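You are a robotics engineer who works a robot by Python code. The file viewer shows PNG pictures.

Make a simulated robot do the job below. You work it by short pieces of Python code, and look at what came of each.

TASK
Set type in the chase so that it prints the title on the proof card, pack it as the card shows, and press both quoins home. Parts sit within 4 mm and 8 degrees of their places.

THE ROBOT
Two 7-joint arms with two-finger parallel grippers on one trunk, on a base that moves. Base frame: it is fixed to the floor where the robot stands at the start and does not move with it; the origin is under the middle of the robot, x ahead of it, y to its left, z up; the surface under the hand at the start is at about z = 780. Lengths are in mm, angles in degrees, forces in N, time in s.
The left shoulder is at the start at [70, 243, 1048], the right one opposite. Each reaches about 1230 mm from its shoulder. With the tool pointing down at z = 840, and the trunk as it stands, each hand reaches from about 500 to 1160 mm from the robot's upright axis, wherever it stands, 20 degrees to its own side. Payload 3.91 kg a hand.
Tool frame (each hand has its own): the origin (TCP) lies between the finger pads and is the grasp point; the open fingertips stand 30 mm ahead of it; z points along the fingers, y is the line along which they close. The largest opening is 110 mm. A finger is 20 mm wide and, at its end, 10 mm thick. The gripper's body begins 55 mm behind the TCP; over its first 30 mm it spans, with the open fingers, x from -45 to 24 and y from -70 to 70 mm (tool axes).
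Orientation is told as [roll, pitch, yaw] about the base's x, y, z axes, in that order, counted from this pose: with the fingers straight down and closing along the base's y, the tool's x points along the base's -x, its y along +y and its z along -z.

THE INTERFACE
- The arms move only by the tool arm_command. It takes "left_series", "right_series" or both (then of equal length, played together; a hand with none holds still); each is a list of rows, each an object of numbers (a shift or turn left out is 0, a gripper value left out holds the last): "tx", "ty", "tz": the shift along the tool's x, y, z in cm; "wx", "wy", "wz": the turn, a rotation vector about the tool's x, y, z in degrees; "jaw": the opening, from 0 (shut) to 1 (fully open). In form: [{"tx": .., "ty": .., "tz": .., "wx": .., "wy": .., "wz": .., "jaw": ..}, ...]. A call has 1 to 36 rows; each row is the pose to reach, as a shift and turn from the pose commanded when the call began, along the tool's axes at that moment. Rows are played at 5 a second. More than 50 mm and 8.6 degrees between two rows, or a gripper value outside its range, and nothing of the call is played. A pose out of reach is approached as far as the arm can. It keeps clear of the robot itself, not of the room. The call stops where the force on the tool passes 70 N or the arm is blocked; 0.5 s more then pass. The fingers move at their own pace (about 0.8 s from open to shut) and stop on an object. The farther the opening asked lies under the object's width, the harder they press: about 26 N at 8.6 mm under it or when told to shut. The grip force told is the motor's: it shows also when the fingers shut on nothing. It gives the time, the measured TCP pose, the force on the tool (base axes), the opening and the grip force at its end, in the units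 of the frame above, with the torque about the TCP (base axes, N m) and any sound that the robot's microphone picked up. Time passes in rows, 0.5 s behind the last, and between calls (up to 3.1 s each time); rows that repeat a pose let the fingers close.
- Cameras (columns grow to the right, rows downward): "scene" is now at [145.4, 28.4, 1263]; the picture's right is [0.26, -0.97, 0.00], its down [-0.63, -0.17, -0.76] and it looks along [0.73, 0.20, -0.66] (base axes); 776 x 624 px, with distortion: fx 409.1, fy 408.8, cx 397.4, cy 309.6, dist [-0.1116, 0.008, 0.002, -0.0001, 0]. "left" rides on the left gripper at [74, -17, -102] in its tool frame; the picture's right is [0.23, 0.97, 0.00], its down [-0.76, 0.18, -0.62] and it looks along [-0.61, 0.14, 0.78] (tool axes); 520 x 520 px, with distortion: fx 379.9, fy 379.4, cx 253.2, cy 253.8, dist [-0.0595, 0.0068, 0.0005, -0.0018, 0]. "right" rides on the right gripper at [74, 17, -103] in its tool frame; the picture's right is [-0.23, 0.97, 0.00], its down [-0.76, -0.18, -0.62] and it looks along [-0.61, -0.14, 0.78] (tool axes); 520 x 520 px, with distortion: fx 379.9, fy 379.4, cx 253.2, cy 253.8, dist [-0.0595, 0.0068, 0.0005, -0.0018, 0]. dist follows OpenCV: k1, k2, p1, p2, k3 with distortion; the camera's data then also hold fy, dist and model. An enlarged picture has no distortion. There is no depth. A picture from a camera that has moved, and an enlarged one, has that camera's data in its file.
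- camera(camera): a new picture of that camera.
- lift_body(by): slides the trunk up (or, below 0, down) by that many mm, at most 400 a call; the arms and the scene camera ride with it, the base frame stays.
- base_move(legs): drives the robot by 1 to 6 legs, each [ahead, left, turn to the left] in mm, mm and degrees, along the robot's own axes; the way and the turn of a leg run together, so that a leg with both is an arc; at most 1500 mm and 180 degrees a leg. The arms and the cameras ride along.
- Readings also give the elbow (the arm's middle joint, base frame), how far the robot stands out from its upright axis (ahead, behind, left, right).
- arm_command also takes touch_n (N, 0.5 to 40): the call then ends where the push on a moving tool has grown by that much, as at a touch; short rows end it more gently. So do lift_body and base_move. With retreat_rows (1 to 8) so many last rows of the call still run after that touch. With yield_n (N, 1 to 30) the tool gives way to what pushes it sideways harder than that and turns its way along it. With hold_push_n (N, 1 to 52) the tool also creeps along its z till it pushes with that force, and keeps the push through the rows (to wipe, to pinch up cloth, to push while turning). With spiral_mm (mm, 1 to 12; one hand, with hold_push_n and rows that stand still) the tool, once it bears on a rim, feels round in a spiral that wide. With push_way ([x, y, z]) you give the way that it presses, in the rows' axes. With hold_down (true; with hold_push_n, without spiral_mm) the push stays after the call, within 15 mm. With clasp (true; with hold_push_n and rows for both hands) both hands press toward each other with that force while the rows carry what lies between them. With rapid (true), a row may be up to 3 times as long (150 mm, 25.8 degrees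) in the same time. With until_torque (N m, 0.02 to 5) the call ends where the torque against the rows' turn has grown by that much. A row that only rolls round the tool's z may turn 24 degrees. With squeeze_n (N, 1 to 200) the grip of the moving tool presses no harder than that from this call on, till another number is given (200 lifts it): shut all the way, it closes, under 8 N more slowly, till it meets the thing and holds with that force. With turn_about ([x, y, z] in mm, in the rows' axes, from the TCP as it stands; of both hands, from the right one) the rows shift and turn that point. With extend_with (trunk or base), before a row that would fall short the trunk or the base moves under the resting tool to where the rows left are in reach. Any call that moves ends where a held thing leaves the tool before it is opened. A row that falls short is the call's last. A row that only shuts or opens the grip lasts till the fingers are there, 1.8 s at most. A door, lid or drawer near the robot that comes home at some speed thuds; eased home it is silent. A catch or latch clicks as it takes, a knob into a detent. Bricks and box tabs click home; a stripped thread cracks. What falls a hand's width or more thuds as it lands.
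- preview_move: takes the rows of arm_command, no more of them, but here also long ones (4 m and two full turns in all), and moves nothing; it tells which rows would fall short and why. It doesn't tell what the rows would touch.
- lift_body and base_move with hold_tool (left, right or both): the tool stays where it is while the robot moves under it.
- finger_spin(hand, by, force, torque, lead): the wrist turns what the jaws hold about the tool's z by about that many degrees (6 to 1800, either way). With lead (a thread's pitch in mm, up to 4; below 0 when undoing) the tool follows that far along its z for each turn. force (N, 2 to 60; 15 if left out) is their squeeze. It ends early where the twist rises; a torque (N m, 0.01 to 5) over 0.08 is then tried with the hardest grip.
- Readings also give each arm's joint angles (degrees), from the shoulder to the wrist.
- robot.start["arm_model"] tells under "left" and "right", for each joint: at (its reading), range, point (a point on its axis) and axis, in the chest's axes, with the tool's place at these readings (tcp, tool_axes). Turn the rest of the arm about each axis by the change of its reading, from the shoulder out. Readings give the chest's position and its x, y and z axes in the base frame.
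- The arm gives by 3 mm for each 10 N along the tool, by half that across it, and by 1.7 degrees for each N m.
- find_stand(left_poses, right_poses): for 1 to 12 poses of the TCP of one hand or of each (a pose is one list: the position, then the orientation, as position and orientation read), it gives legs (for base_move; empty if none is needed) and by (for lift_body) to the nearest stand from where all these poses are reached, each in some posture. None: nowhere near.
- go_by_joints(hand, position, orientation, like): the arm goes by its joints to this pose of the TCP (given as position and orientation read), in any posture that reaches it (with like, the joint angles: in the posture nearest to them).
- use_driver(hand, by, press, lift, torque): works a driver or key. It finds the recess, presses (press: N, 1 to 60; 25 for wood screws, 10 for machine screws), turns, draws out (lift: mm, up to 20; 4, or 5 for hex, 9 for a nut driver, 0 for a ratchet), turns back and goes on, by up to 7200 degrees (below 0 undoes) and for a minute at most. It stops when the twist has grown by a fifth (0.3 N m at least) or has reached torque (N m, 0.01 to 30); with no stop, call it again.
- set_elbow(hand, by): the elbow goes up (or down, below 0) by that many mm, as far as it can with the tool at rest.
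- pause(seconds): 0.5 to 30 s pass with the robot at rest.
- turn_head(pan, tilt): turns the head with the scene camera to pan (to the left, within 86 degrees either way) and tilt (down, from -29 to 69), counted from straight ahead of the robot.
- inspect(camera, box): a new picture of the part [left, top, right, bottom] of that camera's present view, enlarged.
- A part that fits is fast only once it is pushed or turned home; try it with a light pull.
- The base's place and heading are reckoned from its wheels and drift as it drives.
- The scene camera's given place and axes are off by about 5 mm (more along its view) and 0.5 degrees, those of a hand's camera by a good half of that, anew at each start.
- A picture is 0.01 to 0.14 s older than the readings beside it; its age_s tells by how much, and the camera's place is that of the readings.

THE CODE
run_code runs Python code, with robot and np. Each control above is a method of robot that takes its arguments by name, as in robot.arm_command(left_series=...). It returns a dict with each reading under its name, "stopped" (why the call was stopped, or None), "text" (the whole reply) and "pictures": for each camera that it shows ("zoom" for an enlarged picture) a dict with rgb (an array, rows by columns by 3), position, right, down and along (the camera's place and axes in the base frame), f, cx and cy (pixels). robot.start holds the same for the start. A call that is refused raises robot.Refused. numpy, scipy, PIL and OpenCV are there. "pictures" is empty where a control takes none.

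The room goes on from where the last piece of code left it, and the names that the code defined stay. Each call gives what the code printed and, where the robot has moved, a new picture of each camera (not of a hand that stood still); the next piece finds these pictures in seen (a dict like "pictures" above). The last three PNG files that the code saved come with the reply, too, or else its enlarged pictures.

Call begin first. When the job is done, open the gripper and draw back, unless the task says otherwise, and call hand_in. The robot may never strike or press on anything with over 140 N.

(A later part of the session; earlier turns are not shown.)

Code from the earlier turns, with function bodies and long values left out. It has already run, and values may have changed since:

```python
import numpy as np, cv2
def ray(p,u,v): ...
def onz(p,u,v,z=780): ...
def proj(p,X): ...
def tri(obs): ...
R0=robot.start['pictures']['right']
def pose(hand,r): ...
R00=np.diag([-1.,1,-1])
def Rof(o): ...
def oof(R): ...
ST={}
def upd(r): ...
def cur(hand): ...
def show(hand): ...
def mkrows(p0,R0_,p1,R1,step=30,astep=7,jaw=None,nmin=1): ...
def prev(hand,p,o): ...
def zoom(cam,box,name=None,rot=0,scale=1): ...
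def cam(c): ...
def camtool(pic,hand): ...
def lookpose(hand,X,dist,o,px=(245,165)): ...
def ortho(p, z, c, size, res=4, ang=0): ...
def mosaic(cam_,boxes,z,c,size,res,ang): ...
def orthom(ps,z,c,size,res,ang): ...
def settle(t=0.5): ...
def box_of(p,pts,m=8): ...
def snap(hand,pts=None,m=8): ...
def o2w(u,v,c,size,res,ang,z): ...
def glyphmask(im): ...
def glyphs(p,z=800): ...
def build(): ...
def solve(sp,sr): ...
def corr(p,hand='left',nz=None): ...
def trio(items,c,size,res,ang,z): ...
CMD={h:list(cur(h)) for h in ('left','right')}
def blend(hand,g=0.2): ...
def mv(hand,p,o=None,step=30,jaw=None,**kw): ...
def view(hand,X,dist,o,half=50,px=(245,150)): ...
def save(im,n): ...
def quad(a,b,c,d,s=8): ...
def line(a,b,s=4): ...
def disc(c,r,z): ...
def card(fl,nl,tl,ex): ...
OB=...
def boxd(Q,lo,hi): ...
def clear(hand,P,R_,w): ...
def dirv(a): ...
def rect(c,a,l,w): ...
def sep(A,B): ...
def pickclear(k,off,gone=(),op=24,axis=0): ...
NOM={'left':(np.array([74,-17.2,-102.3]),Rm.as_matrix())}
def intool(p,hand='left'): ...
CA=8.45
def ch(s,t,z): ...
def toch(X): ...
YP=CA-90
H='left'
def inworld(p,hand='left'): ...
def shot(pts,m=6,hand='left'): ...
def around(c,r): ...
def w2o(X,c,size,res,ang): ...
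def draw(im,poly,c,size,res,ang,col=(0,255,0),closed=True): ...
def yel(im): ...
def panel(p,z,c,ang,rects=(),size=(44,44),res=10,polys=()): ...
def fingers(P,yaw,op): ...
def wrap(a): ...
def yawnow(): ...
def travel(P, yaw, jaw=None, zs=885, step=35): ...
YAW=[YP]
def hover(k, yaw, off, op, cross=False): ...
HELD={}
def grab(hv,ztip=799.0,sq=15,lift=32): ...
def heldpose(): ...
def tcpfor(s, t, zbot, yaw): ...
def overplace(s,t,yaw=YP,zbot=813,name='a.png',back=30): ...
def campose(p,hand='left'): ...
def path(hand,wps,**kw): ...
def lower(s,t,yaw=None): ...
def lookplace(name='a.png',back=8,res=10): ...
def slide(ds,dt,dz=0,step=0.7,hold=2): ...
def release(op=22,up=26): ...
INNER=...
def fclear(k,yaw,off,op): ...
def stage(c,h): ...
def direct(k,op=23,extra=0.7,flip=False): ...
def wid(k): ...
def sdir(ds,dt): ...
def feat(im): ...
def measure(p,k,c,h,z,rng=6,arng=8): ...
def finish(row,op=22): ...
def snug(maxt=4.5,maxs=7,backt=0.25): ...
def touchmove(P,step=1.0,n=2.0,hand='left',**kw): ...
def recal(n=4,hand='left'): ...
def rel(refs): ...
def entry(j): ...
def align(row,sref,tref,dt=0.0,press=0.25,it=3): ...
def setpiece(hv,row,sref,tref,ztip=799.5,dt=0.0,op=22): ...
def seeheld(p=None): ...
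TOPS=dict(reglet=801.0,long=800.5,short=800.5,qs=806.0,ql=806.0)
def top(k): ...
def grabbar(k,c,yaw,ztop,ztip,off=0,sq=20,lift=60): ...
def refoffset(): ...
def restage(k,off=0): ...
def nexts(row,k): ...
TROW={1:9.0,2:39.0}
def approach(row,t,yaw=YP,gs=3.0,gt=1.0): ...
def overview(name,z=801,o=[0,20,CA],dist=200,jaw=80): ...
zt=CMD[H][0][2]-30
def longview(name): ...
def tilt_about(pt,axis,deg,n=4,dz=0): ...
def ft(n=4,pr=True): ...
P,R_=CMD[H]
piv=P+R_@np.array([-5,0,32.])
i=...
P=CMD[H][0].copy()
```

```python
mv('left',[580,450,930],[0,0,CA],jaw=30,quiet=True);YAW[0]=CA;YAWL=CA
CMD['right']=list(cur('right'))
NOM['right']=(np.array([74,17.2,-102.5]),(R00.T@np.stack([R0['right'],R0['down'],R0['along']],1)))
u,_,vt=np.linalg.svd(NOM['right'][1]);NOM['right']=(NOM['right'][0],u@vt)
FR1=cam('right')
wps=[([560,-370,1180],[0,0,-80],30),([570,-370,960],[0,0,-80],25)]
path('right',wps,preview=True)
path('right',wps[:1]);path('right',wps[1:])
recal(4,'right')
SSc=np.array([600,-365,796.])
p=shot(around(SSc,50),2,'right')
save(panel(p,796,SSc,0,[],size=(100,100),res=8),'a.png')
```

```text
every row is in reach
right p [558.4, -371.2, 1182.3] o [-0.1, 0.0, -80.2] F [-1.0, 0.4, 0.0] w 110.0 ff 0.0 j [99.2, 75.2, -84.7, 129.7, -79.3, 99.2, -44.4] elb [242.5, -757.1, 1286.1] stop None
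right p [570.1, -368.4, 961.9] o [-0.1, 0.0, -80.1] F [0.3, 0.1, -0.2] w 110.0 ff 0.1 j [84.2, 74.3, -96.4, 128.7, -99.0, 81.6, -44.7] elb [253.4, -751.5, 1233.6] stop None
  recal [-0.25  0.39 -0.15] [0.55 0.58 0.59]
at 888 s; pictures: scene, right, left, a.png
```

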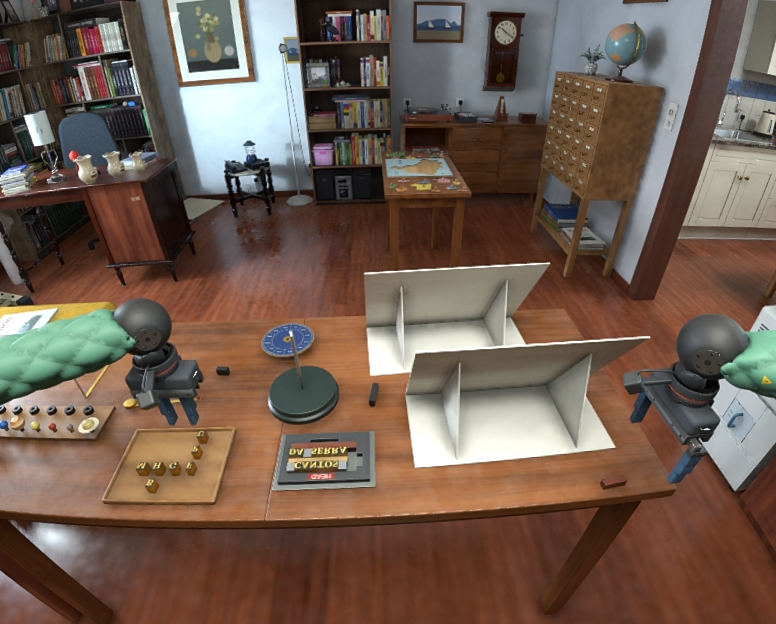

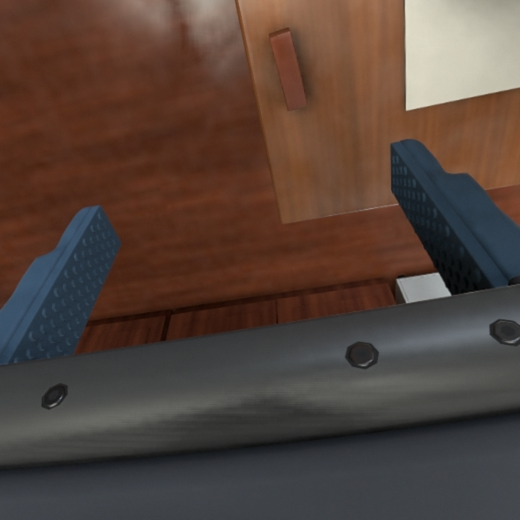

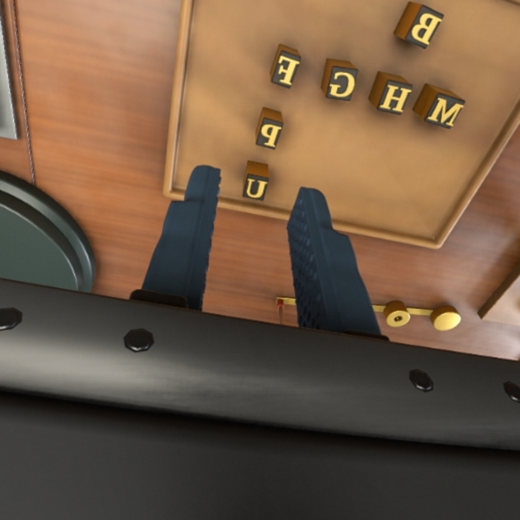

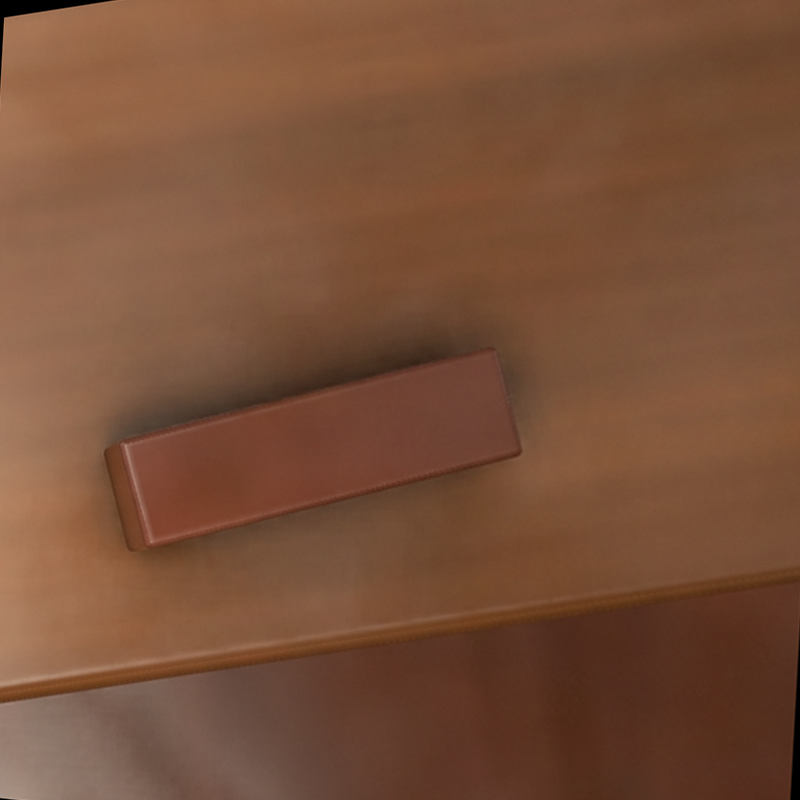

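```python
Rr='right';SSc=np.array([594,-355.2,796.]);yr=-75.9
path(Rr,[([SSc[0],SSc[1],900],[0,0,yr],20,34),([SSc[0],SSc[1],845],[0,0,yr],12)],hold=1)
p=shot(around(SSc,40),2,Rr)
save(panel(p,796,SSc,yr+90,[rect(SSc,yr+90,13.9,48)]+fingers(SSc,yr,34),size=(80,70),res=8),'a.png')
```

```text
clearance (17.3, 'card1', 'finger')
right p [592.4, -354.5, 845.3] o [0.0, 0.0, -75.9] F [0.8, 1.0, -0.8] w 33.9 ff 0.0 j [76.4, 68.1, -101.2, 121.7, -107.7, 72.6, -47.3] elb [298.1, -730.2, 1198.6] stop None
at 890 s; pictures: scene, right, a.png
```

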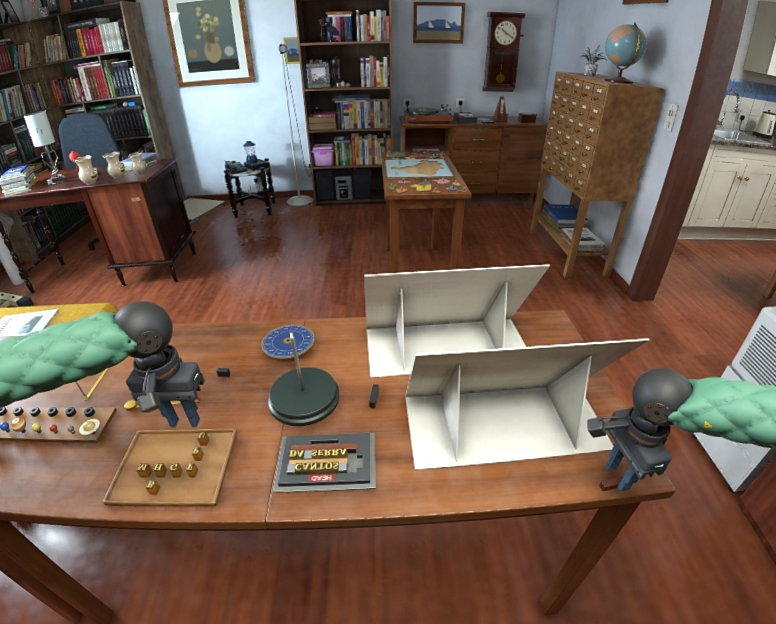

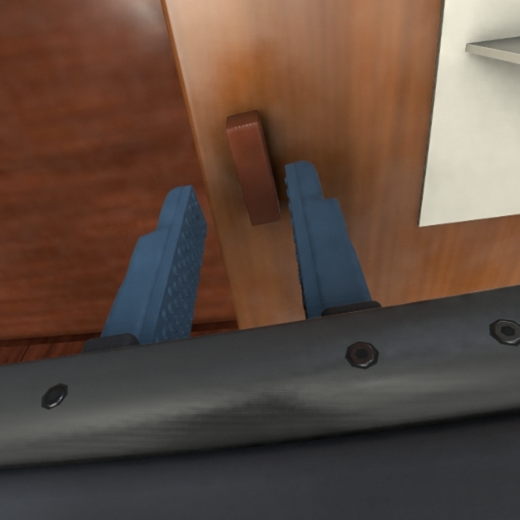

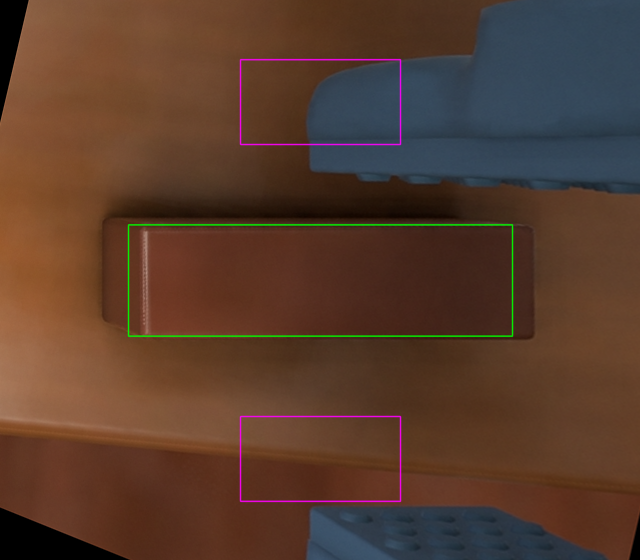

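```python
g=SSc-1.5*dirv(yr+180)
path(Rr,[([g[0],g[1],845],None,5)],quiet=True,g=0)
assert not touchmove([g[0],g[1],816],4,4,hand=Rr)
path(Rr,[(CMD[Rr][0],None,4,0)],hold=5,quiet=True,g=0);show(Rr)
wps=[([g[0],g[1],826],None,4),([g[0]-15,g[1],870],None,15),([545,-200,870],[0,0,-30],25),([535,-60,870],[0,0,CA],25),([552,35,870],[0,0,CA],20),([552,35,824],[0,0,CA],10)]
path(Rr,wps,preview=True)
path(Rr,wps)
assert ST['right_grip_width']>12
touchmove([552,35,810],0.8,2.5,hand=Rr);print(CMD[Rr][0])
P=CMD[Rr][0].copy()
path(Rr,[(P,None,4,26)],hold=3,quiet=True,g=0)
path(Rr,[(P+[0,0,25],None,6),(P+[-20,-20,70],None,15),([520,-250,930],[0,0,0],30)])
```

```text
right p [594.7, -354.9, 816.9] o [-0.1, 0.0, -75.8] F [-0.5, 0.1, -1.0] w 12.6 ff 25.8 j [74.2, 67.2, -101.7, 120.0, -109.6, 70.6, -47.4] elb [303.7, -728.6, 1187.1] stop None
every row is in reach
right p [550.7, 36.5, 824.8] o [0.2, -0.2, 8.6] F [0.1, -0.8, -0.1] w 12.6 ff 26.2 j [76.9, 26.8, -105.0, 118.4, -111.3, 77.4, -93.0] elb [555.0, -452.5, 1136.9] stop None
    touch after 9.9 (read 7.3)
[551.92  35.09 814.25]
right p [520.5, -249.6, 932.7] o [0.4, -0.1, 0.3] F [0.2, -0.8, 0.2] w 25.8 ff 0.1 j [84.6, 63.6, -103.2, 135.6, -105.0, 78.8, -106.6] elb [341.2, -713.8, 1230.1] stop None
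at 909 s; pictures: scene, right
```

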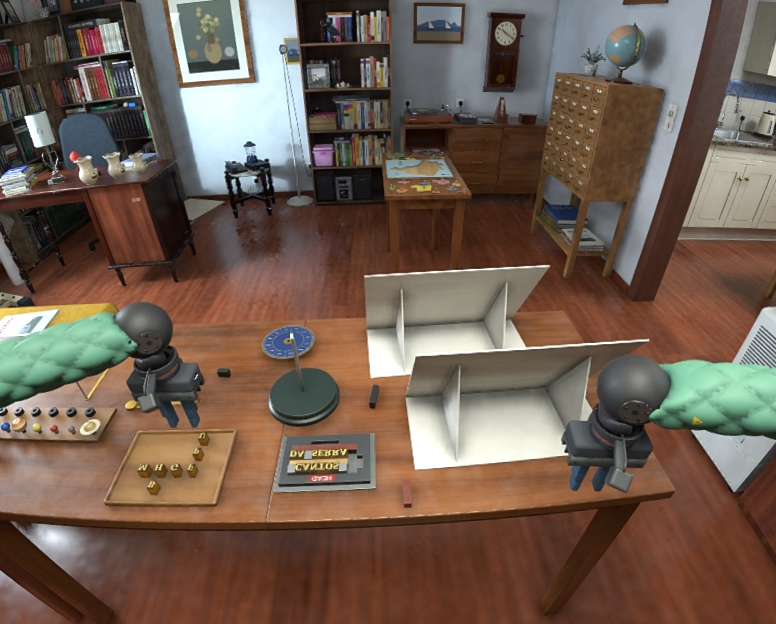

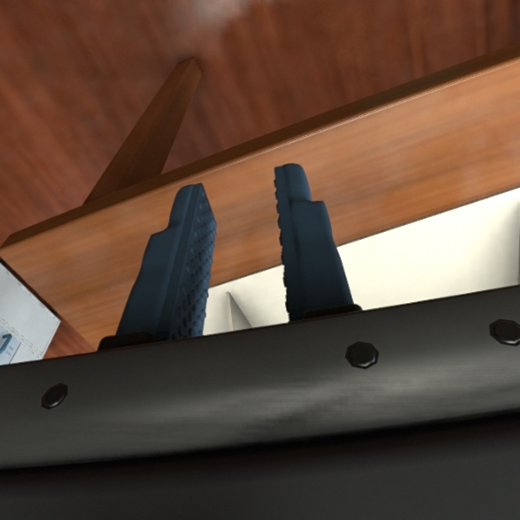

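```python
SSc=np.array([552.,35,796])
g=SSc+3.5*dirv(YP)
travel([560,250,900],YP,jaw=58,zs=900)
travel([g[0],g[1],840],YP,jaw=58,zs=880);recal(4)
p=shot(around(SSc,44),2)
save(panel(p,796,SSc,CA,[rect(SSc,CA,48,13.9)]+fingers(g,YP,58),size=(70,90),res=9),'a.png');show(H)
```

```text
clearance (28.8, 'card1', 'finger')
  clearance (28.7, 'card1', 'finger')
  clearance (28.7, 'card1', 'finger')
  recal [-0.43 -0.42  0.15] [0.69 0.85 0.56]
left p [551.5, 32.0, 840.2] o [-0.1, 0.0, -81.6] F [0.0, -0.7, -0.5] w 58.2 ff 0.1 j [54.1, 35.1, -78.5, 122.7, 59.8, -96.5, 1.1] elb [450.4, 524.0, 996.0] stop None
at 919 s; pictures: scene, left, a.png
```

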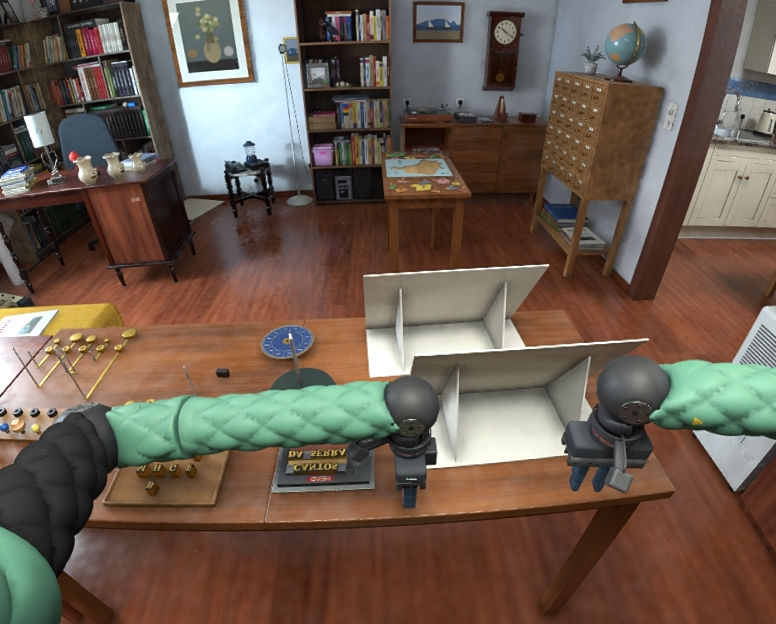

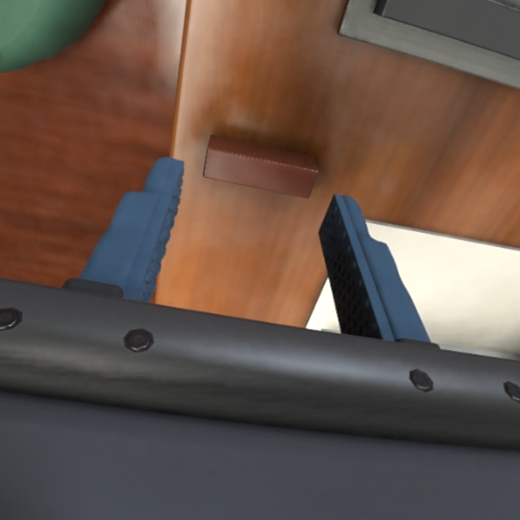

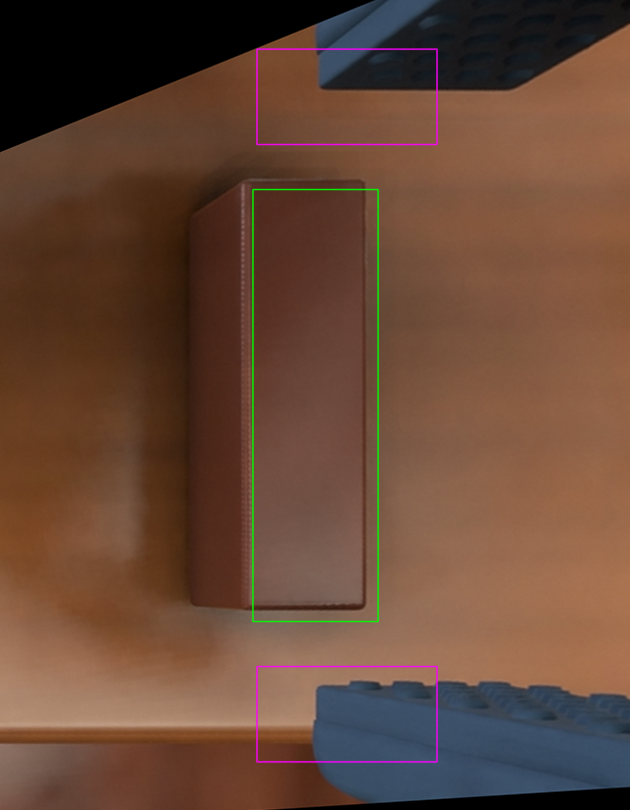

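```python
SSc=SSc+sdir(-1.2,1.1);g=SSc+3.2*dirv(YP)
mv(H,[g[0],g[1],838],[0,0,YP],quiet=True,g=0)
assert not touchmove([g[0],g[1],817],4,4)
touchmove([g[0],g[1],806],0.7,3);zt=CMD[H][0][2]-30;print('table',zt)
mv(H,[g[0],g[1],zt+30+8.8],None,step=3,quiet=True,g=0,hold=1)
path(H,[(CMD[H][0],None,4,0)],hold=5,squeeze_n=20,quiet=True,g=0);show(H)
HELD.clear();HELD.update(k='short',dz=30-6.6,off=3.2,dh=0,ox=3.2,oy=0.2);TOPS['short']=801.4
P=CMD[H][0].copy()
path(H,[(P+[0,0,8],None,3),(P+[0,0,50],None,10)],quiet=True);print(ST[H+'_grip_width'])
travel(tcpfor(123.3,25.3,813,YP),YP,zs=868,step=20);recal(4)
def shortview(name):
    c,h=heldpose();cc=c-8*dirv(CA-90)
    p=shot(around(cc,44),2)
    ims=[panel(p,c[2],cc,CA,[rect(c,CA,47.8,13.9)],size=(60,80),res=10),panel(p,797.4,cc,CA,[],size=(60,80),res=10,polys=[INNER])]
    save(np.hstack(ims),name);print('stick at',toch(c))
    for j in ('A1','S2'):
        r_,_,sj=entry(j);c2,h2,sc=measure(p,j,ch(sj,TROW[r_],809.4),CA+180,809.4,rng=5,arng=3);print(j,(toch(c2)-[sj,TROW[r_],0])[:2],round(sc,2))
    return p
p=shortview('a.png')
```

```text
clearance (27.2, 'card1', 'finger')
Traceback (most recent call last):
  File "code79", line 4, in <module>
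    assert not touchmove([g[0],g[1],817],4,4)
               ~~~~~~~~~^^^^^^^^^^^^^^^^^^^^^
  File "code37", line 10, in touchmove
    r=path(hand,[(P,None,step)],touch_n=n,quiet=True,g=0,**kw)
  File "code28", line 13, in path
    with contextlib.redirect_stdout(buf): r=_p2(hand,wps,**kw)
                                            ~~~^^^^^^^^^^^^^^^
  File "code18", line 46, in path
    if best[0]<minclear: raise Exception('clearance %s'%(best,))
                         ^^^^^^^^^^^^^^^^^^^^^^^^^^^^^^^^^^^^^^^
Exception: clearance (11.3, 'card1', 'finger')
at 919 s; pictures: scene
```

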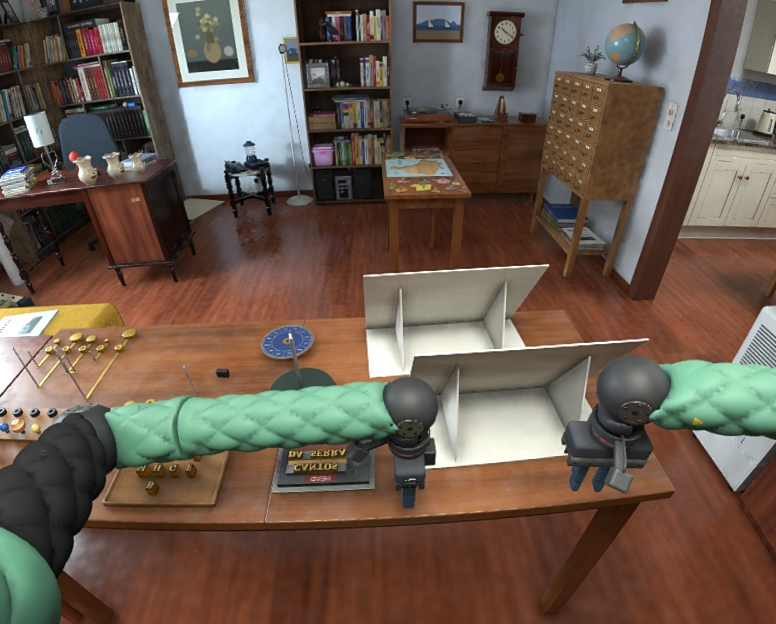

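```python
full=inworld(cam(H))
e=[onz(full,u,v,783) for u,v in((306,328),(328,280))];print(e,[(x-g)@dirv(CA) for x in e])
assert min((x-g)@dirv(CA) for x in e)>50
assert not touchmove([g[0],g[1],817],4,4,minclear=5)
touchmove([g[0],g[1],806],0.7,3,minclear=5);zt=CMD[H][0][2]-30;print('table',zt)
mv(H,[g[0],g[1],zt+30+8.8],None,step=3,quiet=True,g=0,hold=1,minclear=5)
path(H,[(CMD[H][0],None,4,0)],hold=5,squeeze_n=20,quiet=True,g=0,minclear=5);show(H)
HELD.clear();HELD.update(k='short',dz=30-6.6,off=3.2,dh=0,ox=3.2,oy=0.2);TOPS['short']=801.4
P=CMD[H][0].copy()
path(H,[(P+[0,0,8],None,3),(P+[0,0,50],None,10)],quiet=True,minclear=5);print(ST[H+'_grip_width'])
travel(tcpfor(123.3,25.3,813,YP),YP,zs=868,step=20);recal(4)
def shortview(name):
    c,h=heldpose();cc=c-8*dirv(CA-90)
    p=shot(around(cc,44),2)
    ims=[panel(p,c[2],cc,CA,[rect(c,CA,47.8,13.9)],size=(60,80),res=10),panel(p,797.4,cc,CA,[],size=(60,80),res=10,polys=[INNER])]
    save(np.hstack(ims),name);print('stick at',toch(c))
    for j in ('A1','S2'):
        r_,_,sj=entry(j);c2,h2,sc=measure(p,j,ch(sj,TROW[r_],809.4),CA+180,809.4,rng=5,arng=3);print(j,(toch(c2)-[sj,TROW[r_],0])[:2],round(sc,2))
    return p
p=shortview('a.png')
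```

```text
[array([623.42, -55.08, 783.  ]), array([616.59, -13.69, 783.  ])] [np.float64(56.30905980543782), np.float64(55.63347226540396)]
    touch after 8.7 (read 6.7)
table 778.3375
  clearance (11.4, 'card1', 'finger')
  clearance (11.4, 'card1', 'finger')
left p [552.6, 32.8, 818.7] o [0.3, 0.2, -81.6] F [0.3, -0.2, -0.3] w 47.3 ff 17.9 j [52.9, 35.1, -79.5, 121.5, 57.6, -95.3, 0.4] elb [443.5, 524.3, 987.6] stop None
  clearance (18.5, 'card1', 'finger')
47.3
  clearance (26.6, 'card1', 'body')
  recal [-0.75 -0.56  1.32] [0.59 0.81 0.52]
stick at [123.3   24.78 830.04]
A1 [1.4 1. ] 0.99
S2 [1.4 0.1] 0.99
at 934 s; pictures: scene, left, a.png
```

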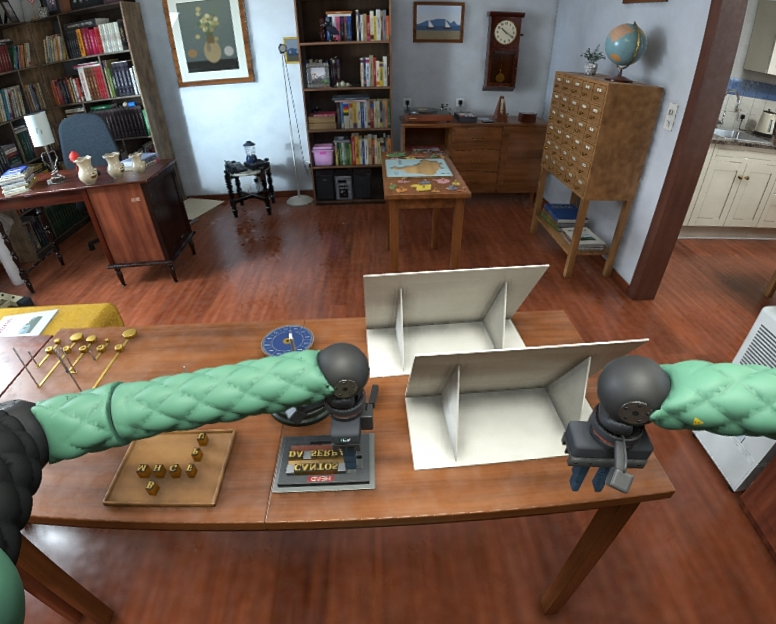

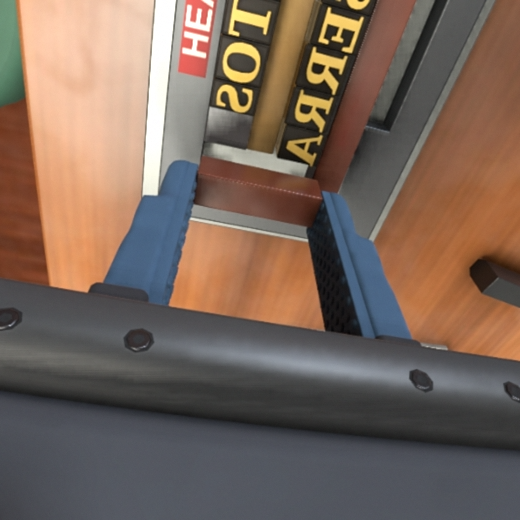

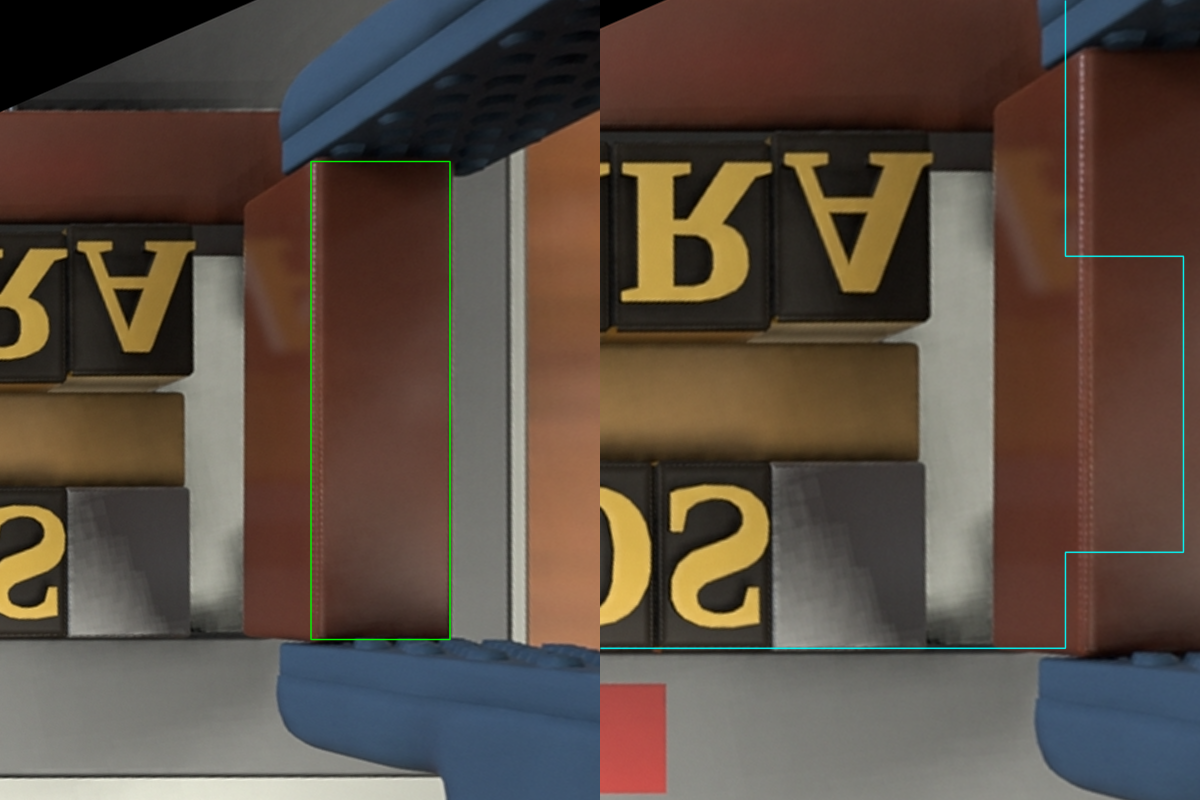

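```python
path(H,[(tcpfor(123.9,25.15,813,YP),None,2)],quiet=True,g=0)
assert not touchmove(tcpfor(123.9,25.15,803.5,YP),2,3)
p=shortview('a.png')
```

```text
stick at [123.87  25.2  818.9 ]
A1 [1.6 0.8] 0.99
S2 [ 1.6 -0.1] 0.99
at 936 s; pictures: scene, left, a.png
```

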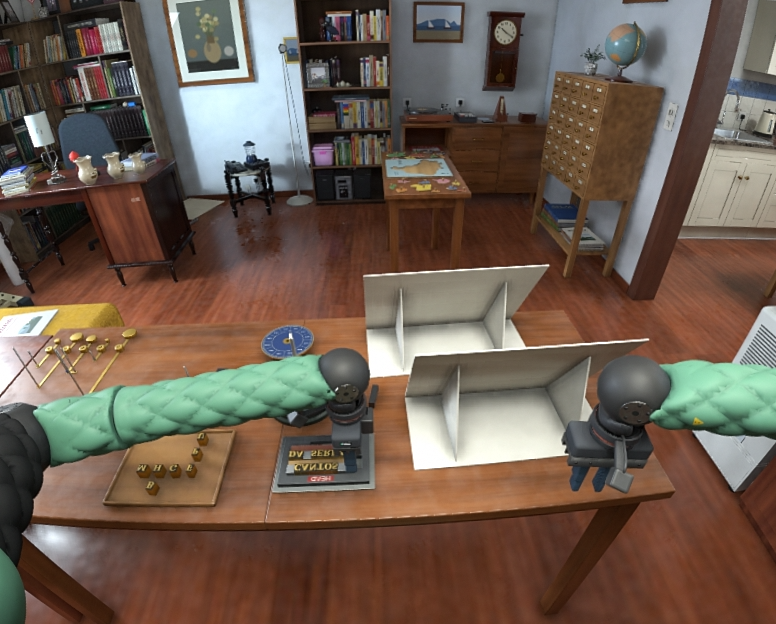

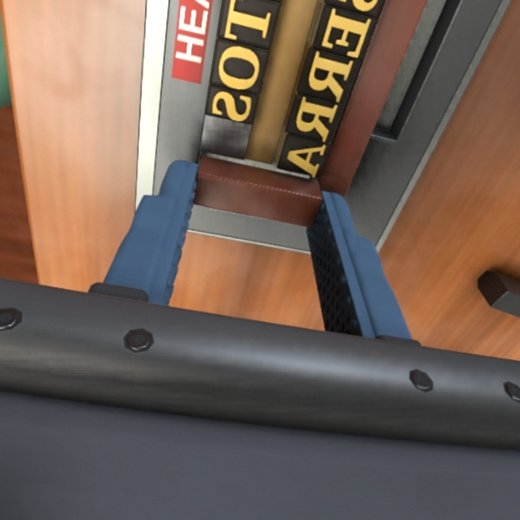

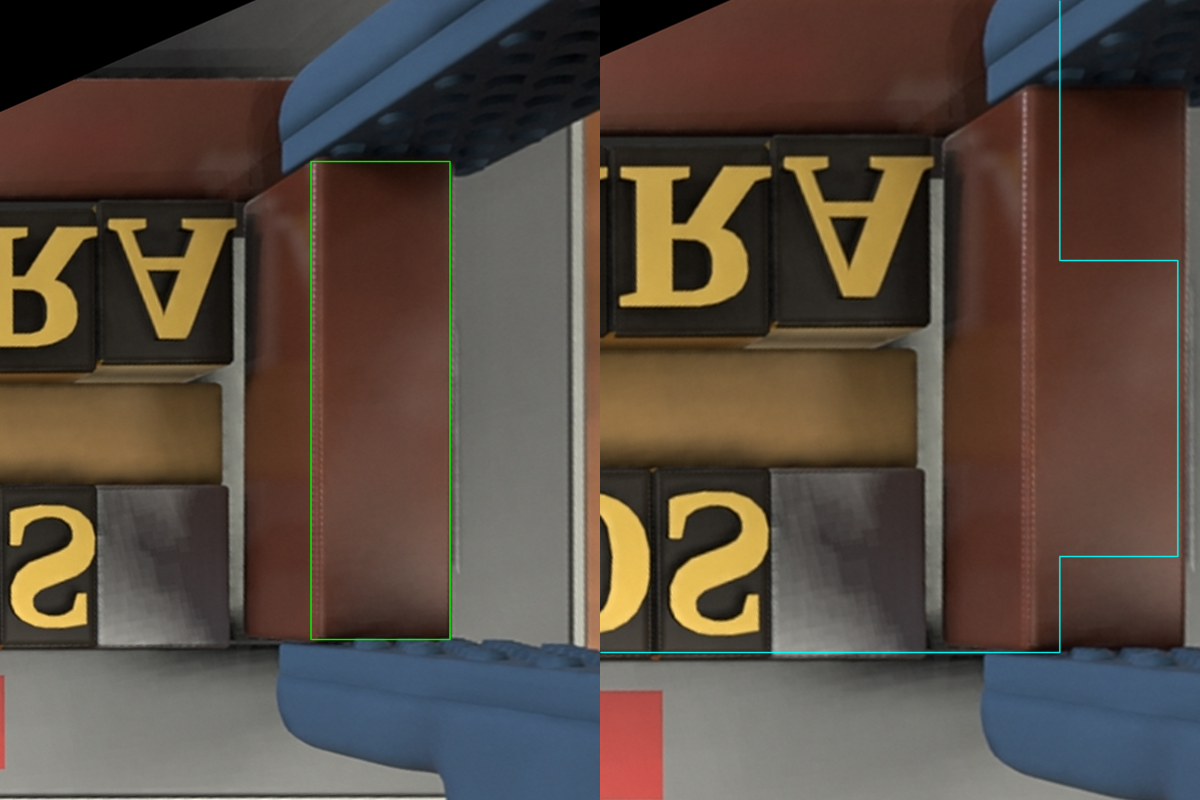

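```python
hit=touchmove(tcpfor(124.0,25.1,789,YP),0.7,3);zb=heldpose()[0][2]-15.4;print(hit,zb);ft(3)
if zb<795:
    slide(0,0,0.4,hold=0);release(53,up=40);HELD.clear()
    za=zoom('scene',[275,405,375,485],'a.png')
    OV=overview('b.png',jaw=105)
else: p=shortview('a.png')
```

```text
touch after 11.5 (read 11.2)
True 792.0430546058778
  F(s,t,z) [-0.13  0.49  0.73] M(s,t,z) [0.008, -0.015, 0.0]
  slide 0 0 0.4 F(s,t,z) [-1.11  0.67  0.5 ]
  open w 53.5 F [0.5, -0.1, 0.8]
at 949 s; pictures: scene, left, a.png, b.png
```

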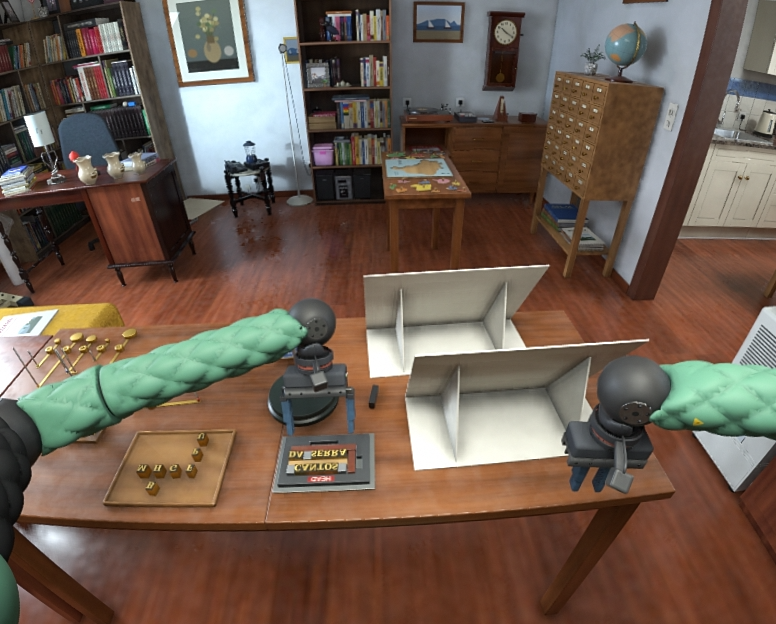

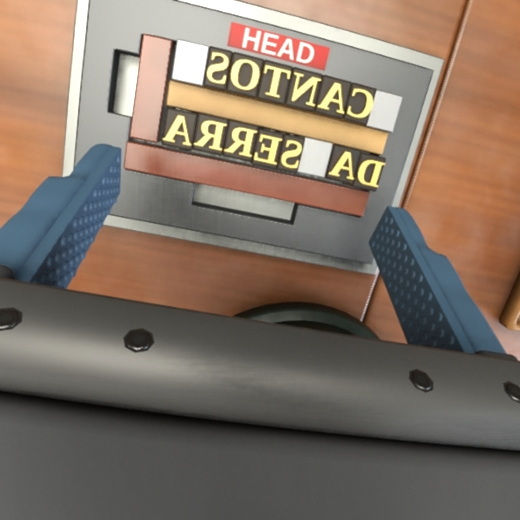

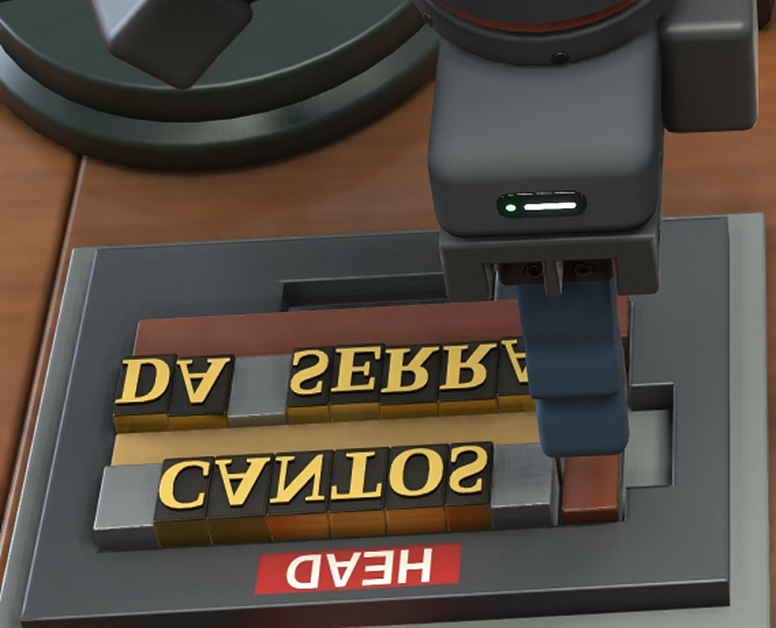

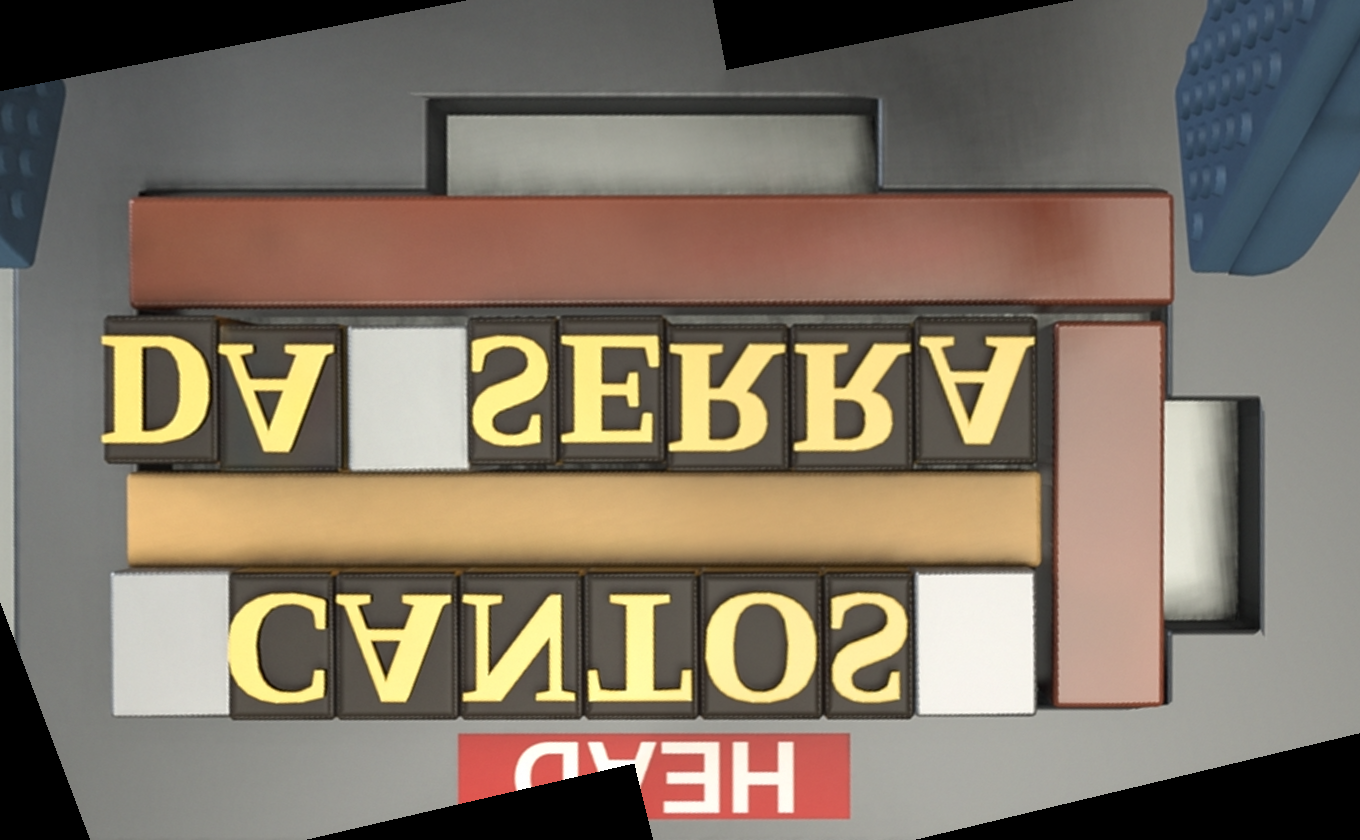

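```python
def forearm(hand='left',P=None,R_=None):
    if P is None: P,R_=CMD[hand]
    w=P-190*R_[:,2];e=np.array(ST[hand+'_elbow']);L=line(w,e,10);out=[]
    for n in('post','card1','card2','rod1','rod2'):
        d=np.linalg.norm(OB[n][:,None]-L[None],axis=2).min();out.append((n,round(d-55)))
    return out
mv(H,[640,210,910],[0,0,CA],jaw=70,quiet=True);YAW[0]=CA
mv(H,[680,180,910],[0,0,-85],quiet=True);YAW[0]=-85;show(H);print(forearm())
r=upd(robot.set_elbow(hand='left',by=80));show(H);print(forearm())
QLc=np.array([790,123,802.])
print(clear(H,np.array([790,123,825.]),Rof([0,0,-85]),70),forearm(H,np.array([790,123,825.]),Rof([0,0,-85])))
mv(H,[785,130,900],[0,0,-85],step=15);print(forearm());recal(2)
p=shot(around(QLc,50),2);save(panel(p,801.5,QLc,0,[],size=(90,100),res=8),'a.png')
```

```text
left p [678.4, 181.2, 910.6] o [-0.2, 0.0, -85.2] F [0.7, -0.3, 1.4] w 69.9 ff 0.1 j [64.2, 47.6, -76.0, 114.9, 71.9, -92.1, -20.3] elb [423.9, 615.8, 1097.6] stop None
[('post', 134), ('card1', 108), ('card2', 190), ('rod1', 259), ('rod2', 323)]
left p [678.2, 181.3, 910.7] o [-0.2, 0.1, -84.9] F [-0.6, -0.1, -0.9] w 69.9 ff 0.1 j [78.2, 48.4, -93.5, 114.8, 77.3, -82.1, -17.4] elb [447.8, 622.8, 1180.5] stop None
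[('post', 137), ('card1', 108), ('card2', 190), ('rod1', 282), ('rod2', 342)]
(17.5, 'card2', 'finger') [('post', 60), ('card1', 78), ('card2', 75), ('rod1', 239), ('rod2', 341)]
left p [785.2, 129.8, 900.2] o [-0.3, 0.1, -85.0] F [0.3, -0.4, -0.5] w 69.9 ff 0.1 j [78.9, 38.2, -92.8, 98.9, 79.5, -81.7, -23.3] elb [510.9, 547.6, 1172.2] stop None
[('post', 106), ('card1', 111), ('card2', 88), ('rod1', 265), ('rod2', 349)]
  recal [-0.43 -1.09 -0.37] [0.2  0.69 0.69]
at 958 s; pictures: scene, left, a.png
```

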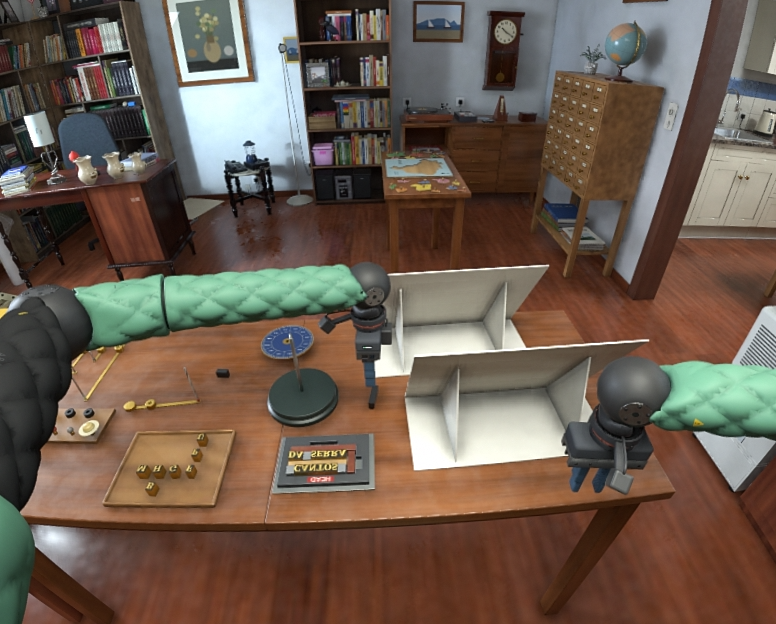

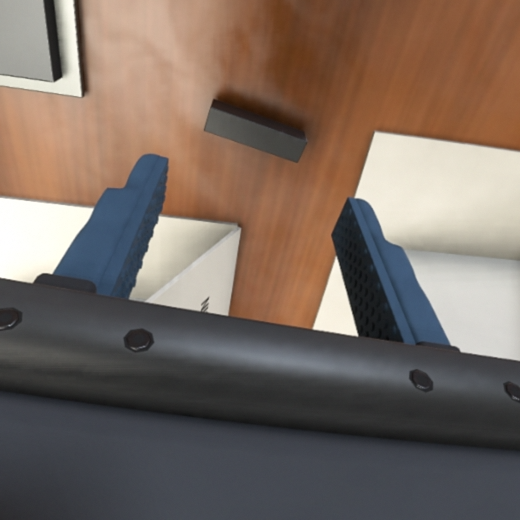

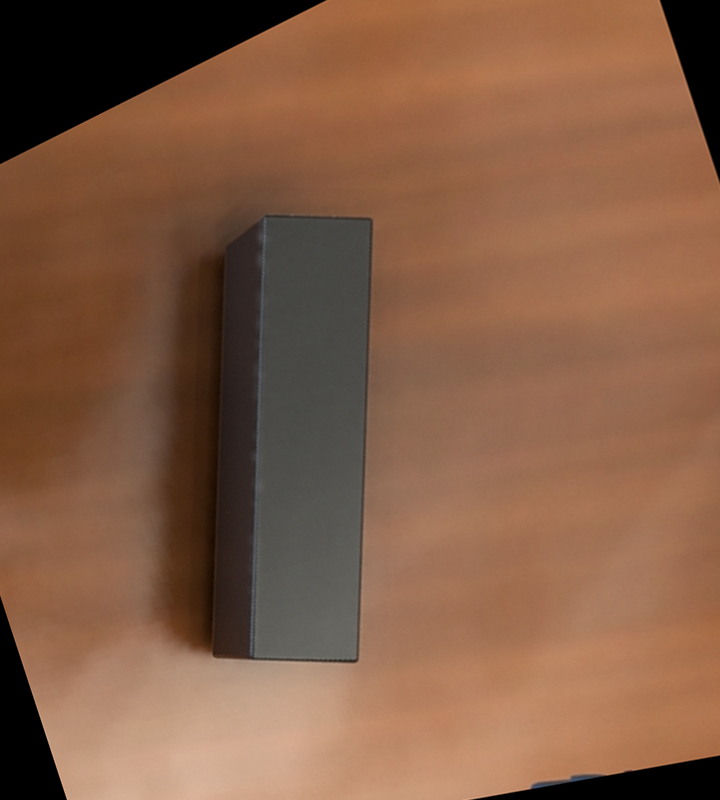

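```python
QLc=np.array([785.2,129.1,801.5]);yq=-91.85
print(clear(H,np.array([785.2,129.1,822.]),Rof([0,0,yq]),66))
mv(H,[QLc[0],QLc[1],845],[0,0,yq],step=10,jaw=66,hold=1);YAW[0]=yq;print(forearm());recal(4)
p=shot(around(QLc,46),2);save(panel(p,801.5,QLc,yq+90,[rect(QLc,yq+90,55.7,13.8)]+fingers(QLc,yq,66),size=(60,95),res=9),'a.png')
```

```text
(20.0, 'card2', 'finger')
left p [785.5, 131.5, 846.0] o [-0.3, 0.1, -91.8] F [0.1, -0.4, 0.2] w 65.8 ff 0.1 j [76.6, 37.3, -95.0, 96.7, 77.3, -78.2, -30.7] elb [508.1, 540.5, 1152.8] stop None
[('post', 70), ('card1', 87), ('card2', 77), ('rod1', 243), ('rod2', 346)]
  recal [-0.03  0.62  0.35] [0.69 0.94 0.38]
at 963 s; pictures: scene, left, a.png
```

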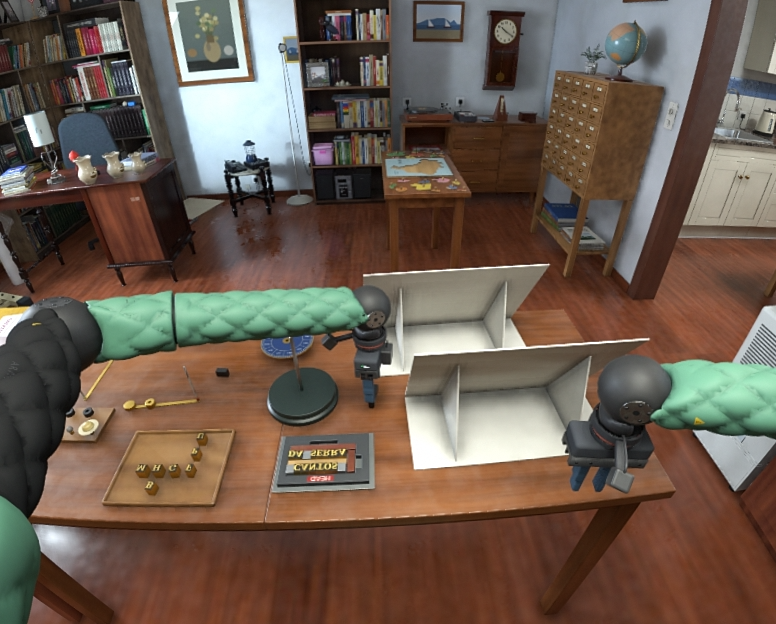

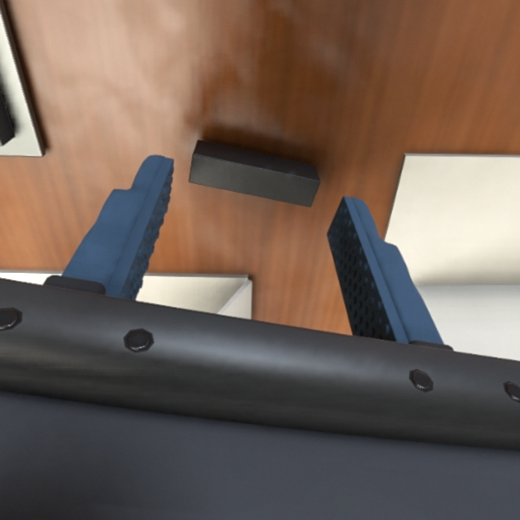

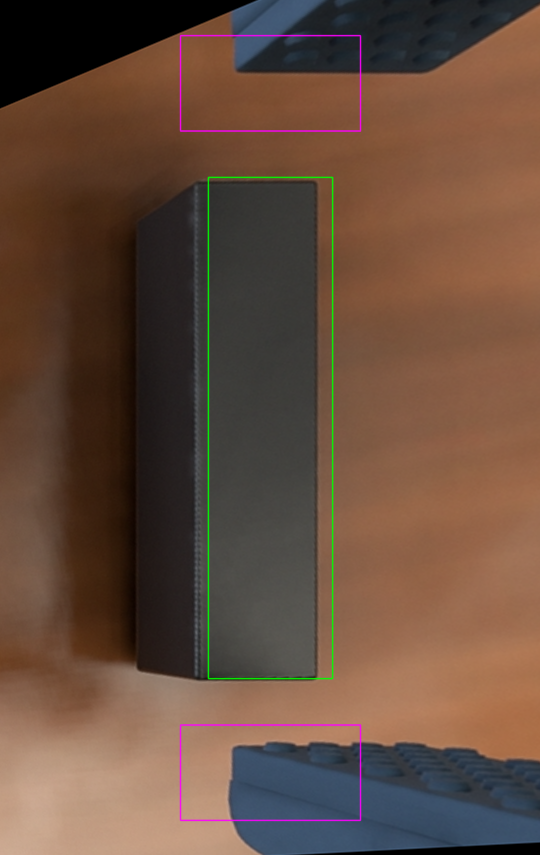

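```python
QLc=QLc+1.3*dirv(yq+180)-0.3*dirv(yq+90)
grabbar('ql',QLc,yq,801,793.8,off=4.2,sq=200,lift=70)
HELD['dh']=0;TOPS['ql']=806.3
assert ST[H+'_grip_width']>50
path(H,[([670,185,895],[0,0,-80],20)],quiet=True);YAW[0]=-80
path(H,[([650,200,890],[0,0,CA],20)],quiet=True);YAW[0]=CA
travel(tcpfor(66.3,70.5,815,CA),CA,zs=880,step=15);recal(4)
def qview(name,k,L,along):
    c,h=heldpose();cc=c-6*dirv(yawnow()+180)*-1
    p=shot(around(cc,46),2)
    R=rect(c,CA,13.8,L) if along else rect(c,CA,L,13.8)
    size=(90,56) if along else (60,64)
    ims=[panel(p,c[2],cc,CA,[R],size=size,res=10),panel(p,797.4,cc,CA,[],size=size,res=10,polys=[INNER])]
    save(np.vstack(ims) if along else np.hstack(ims),name);print('quoin at',toch(c),'w',ST[H+'_grip_width'])
    return p
p=qview('a.png','ql',55.7,True)
```

```text
clearance (21.8, 'card2', 'finger')
  gripped w 55.7 ff 25.8 F [-0.3, 0.1, -0.1]
  recal [ 0.32 -0.23  0.34] [0.73 0.53 0.71]
quoin at [ 66.65  71.24 835.28] w 55.7
at 977 s; pictures: scene, left, a.png
```

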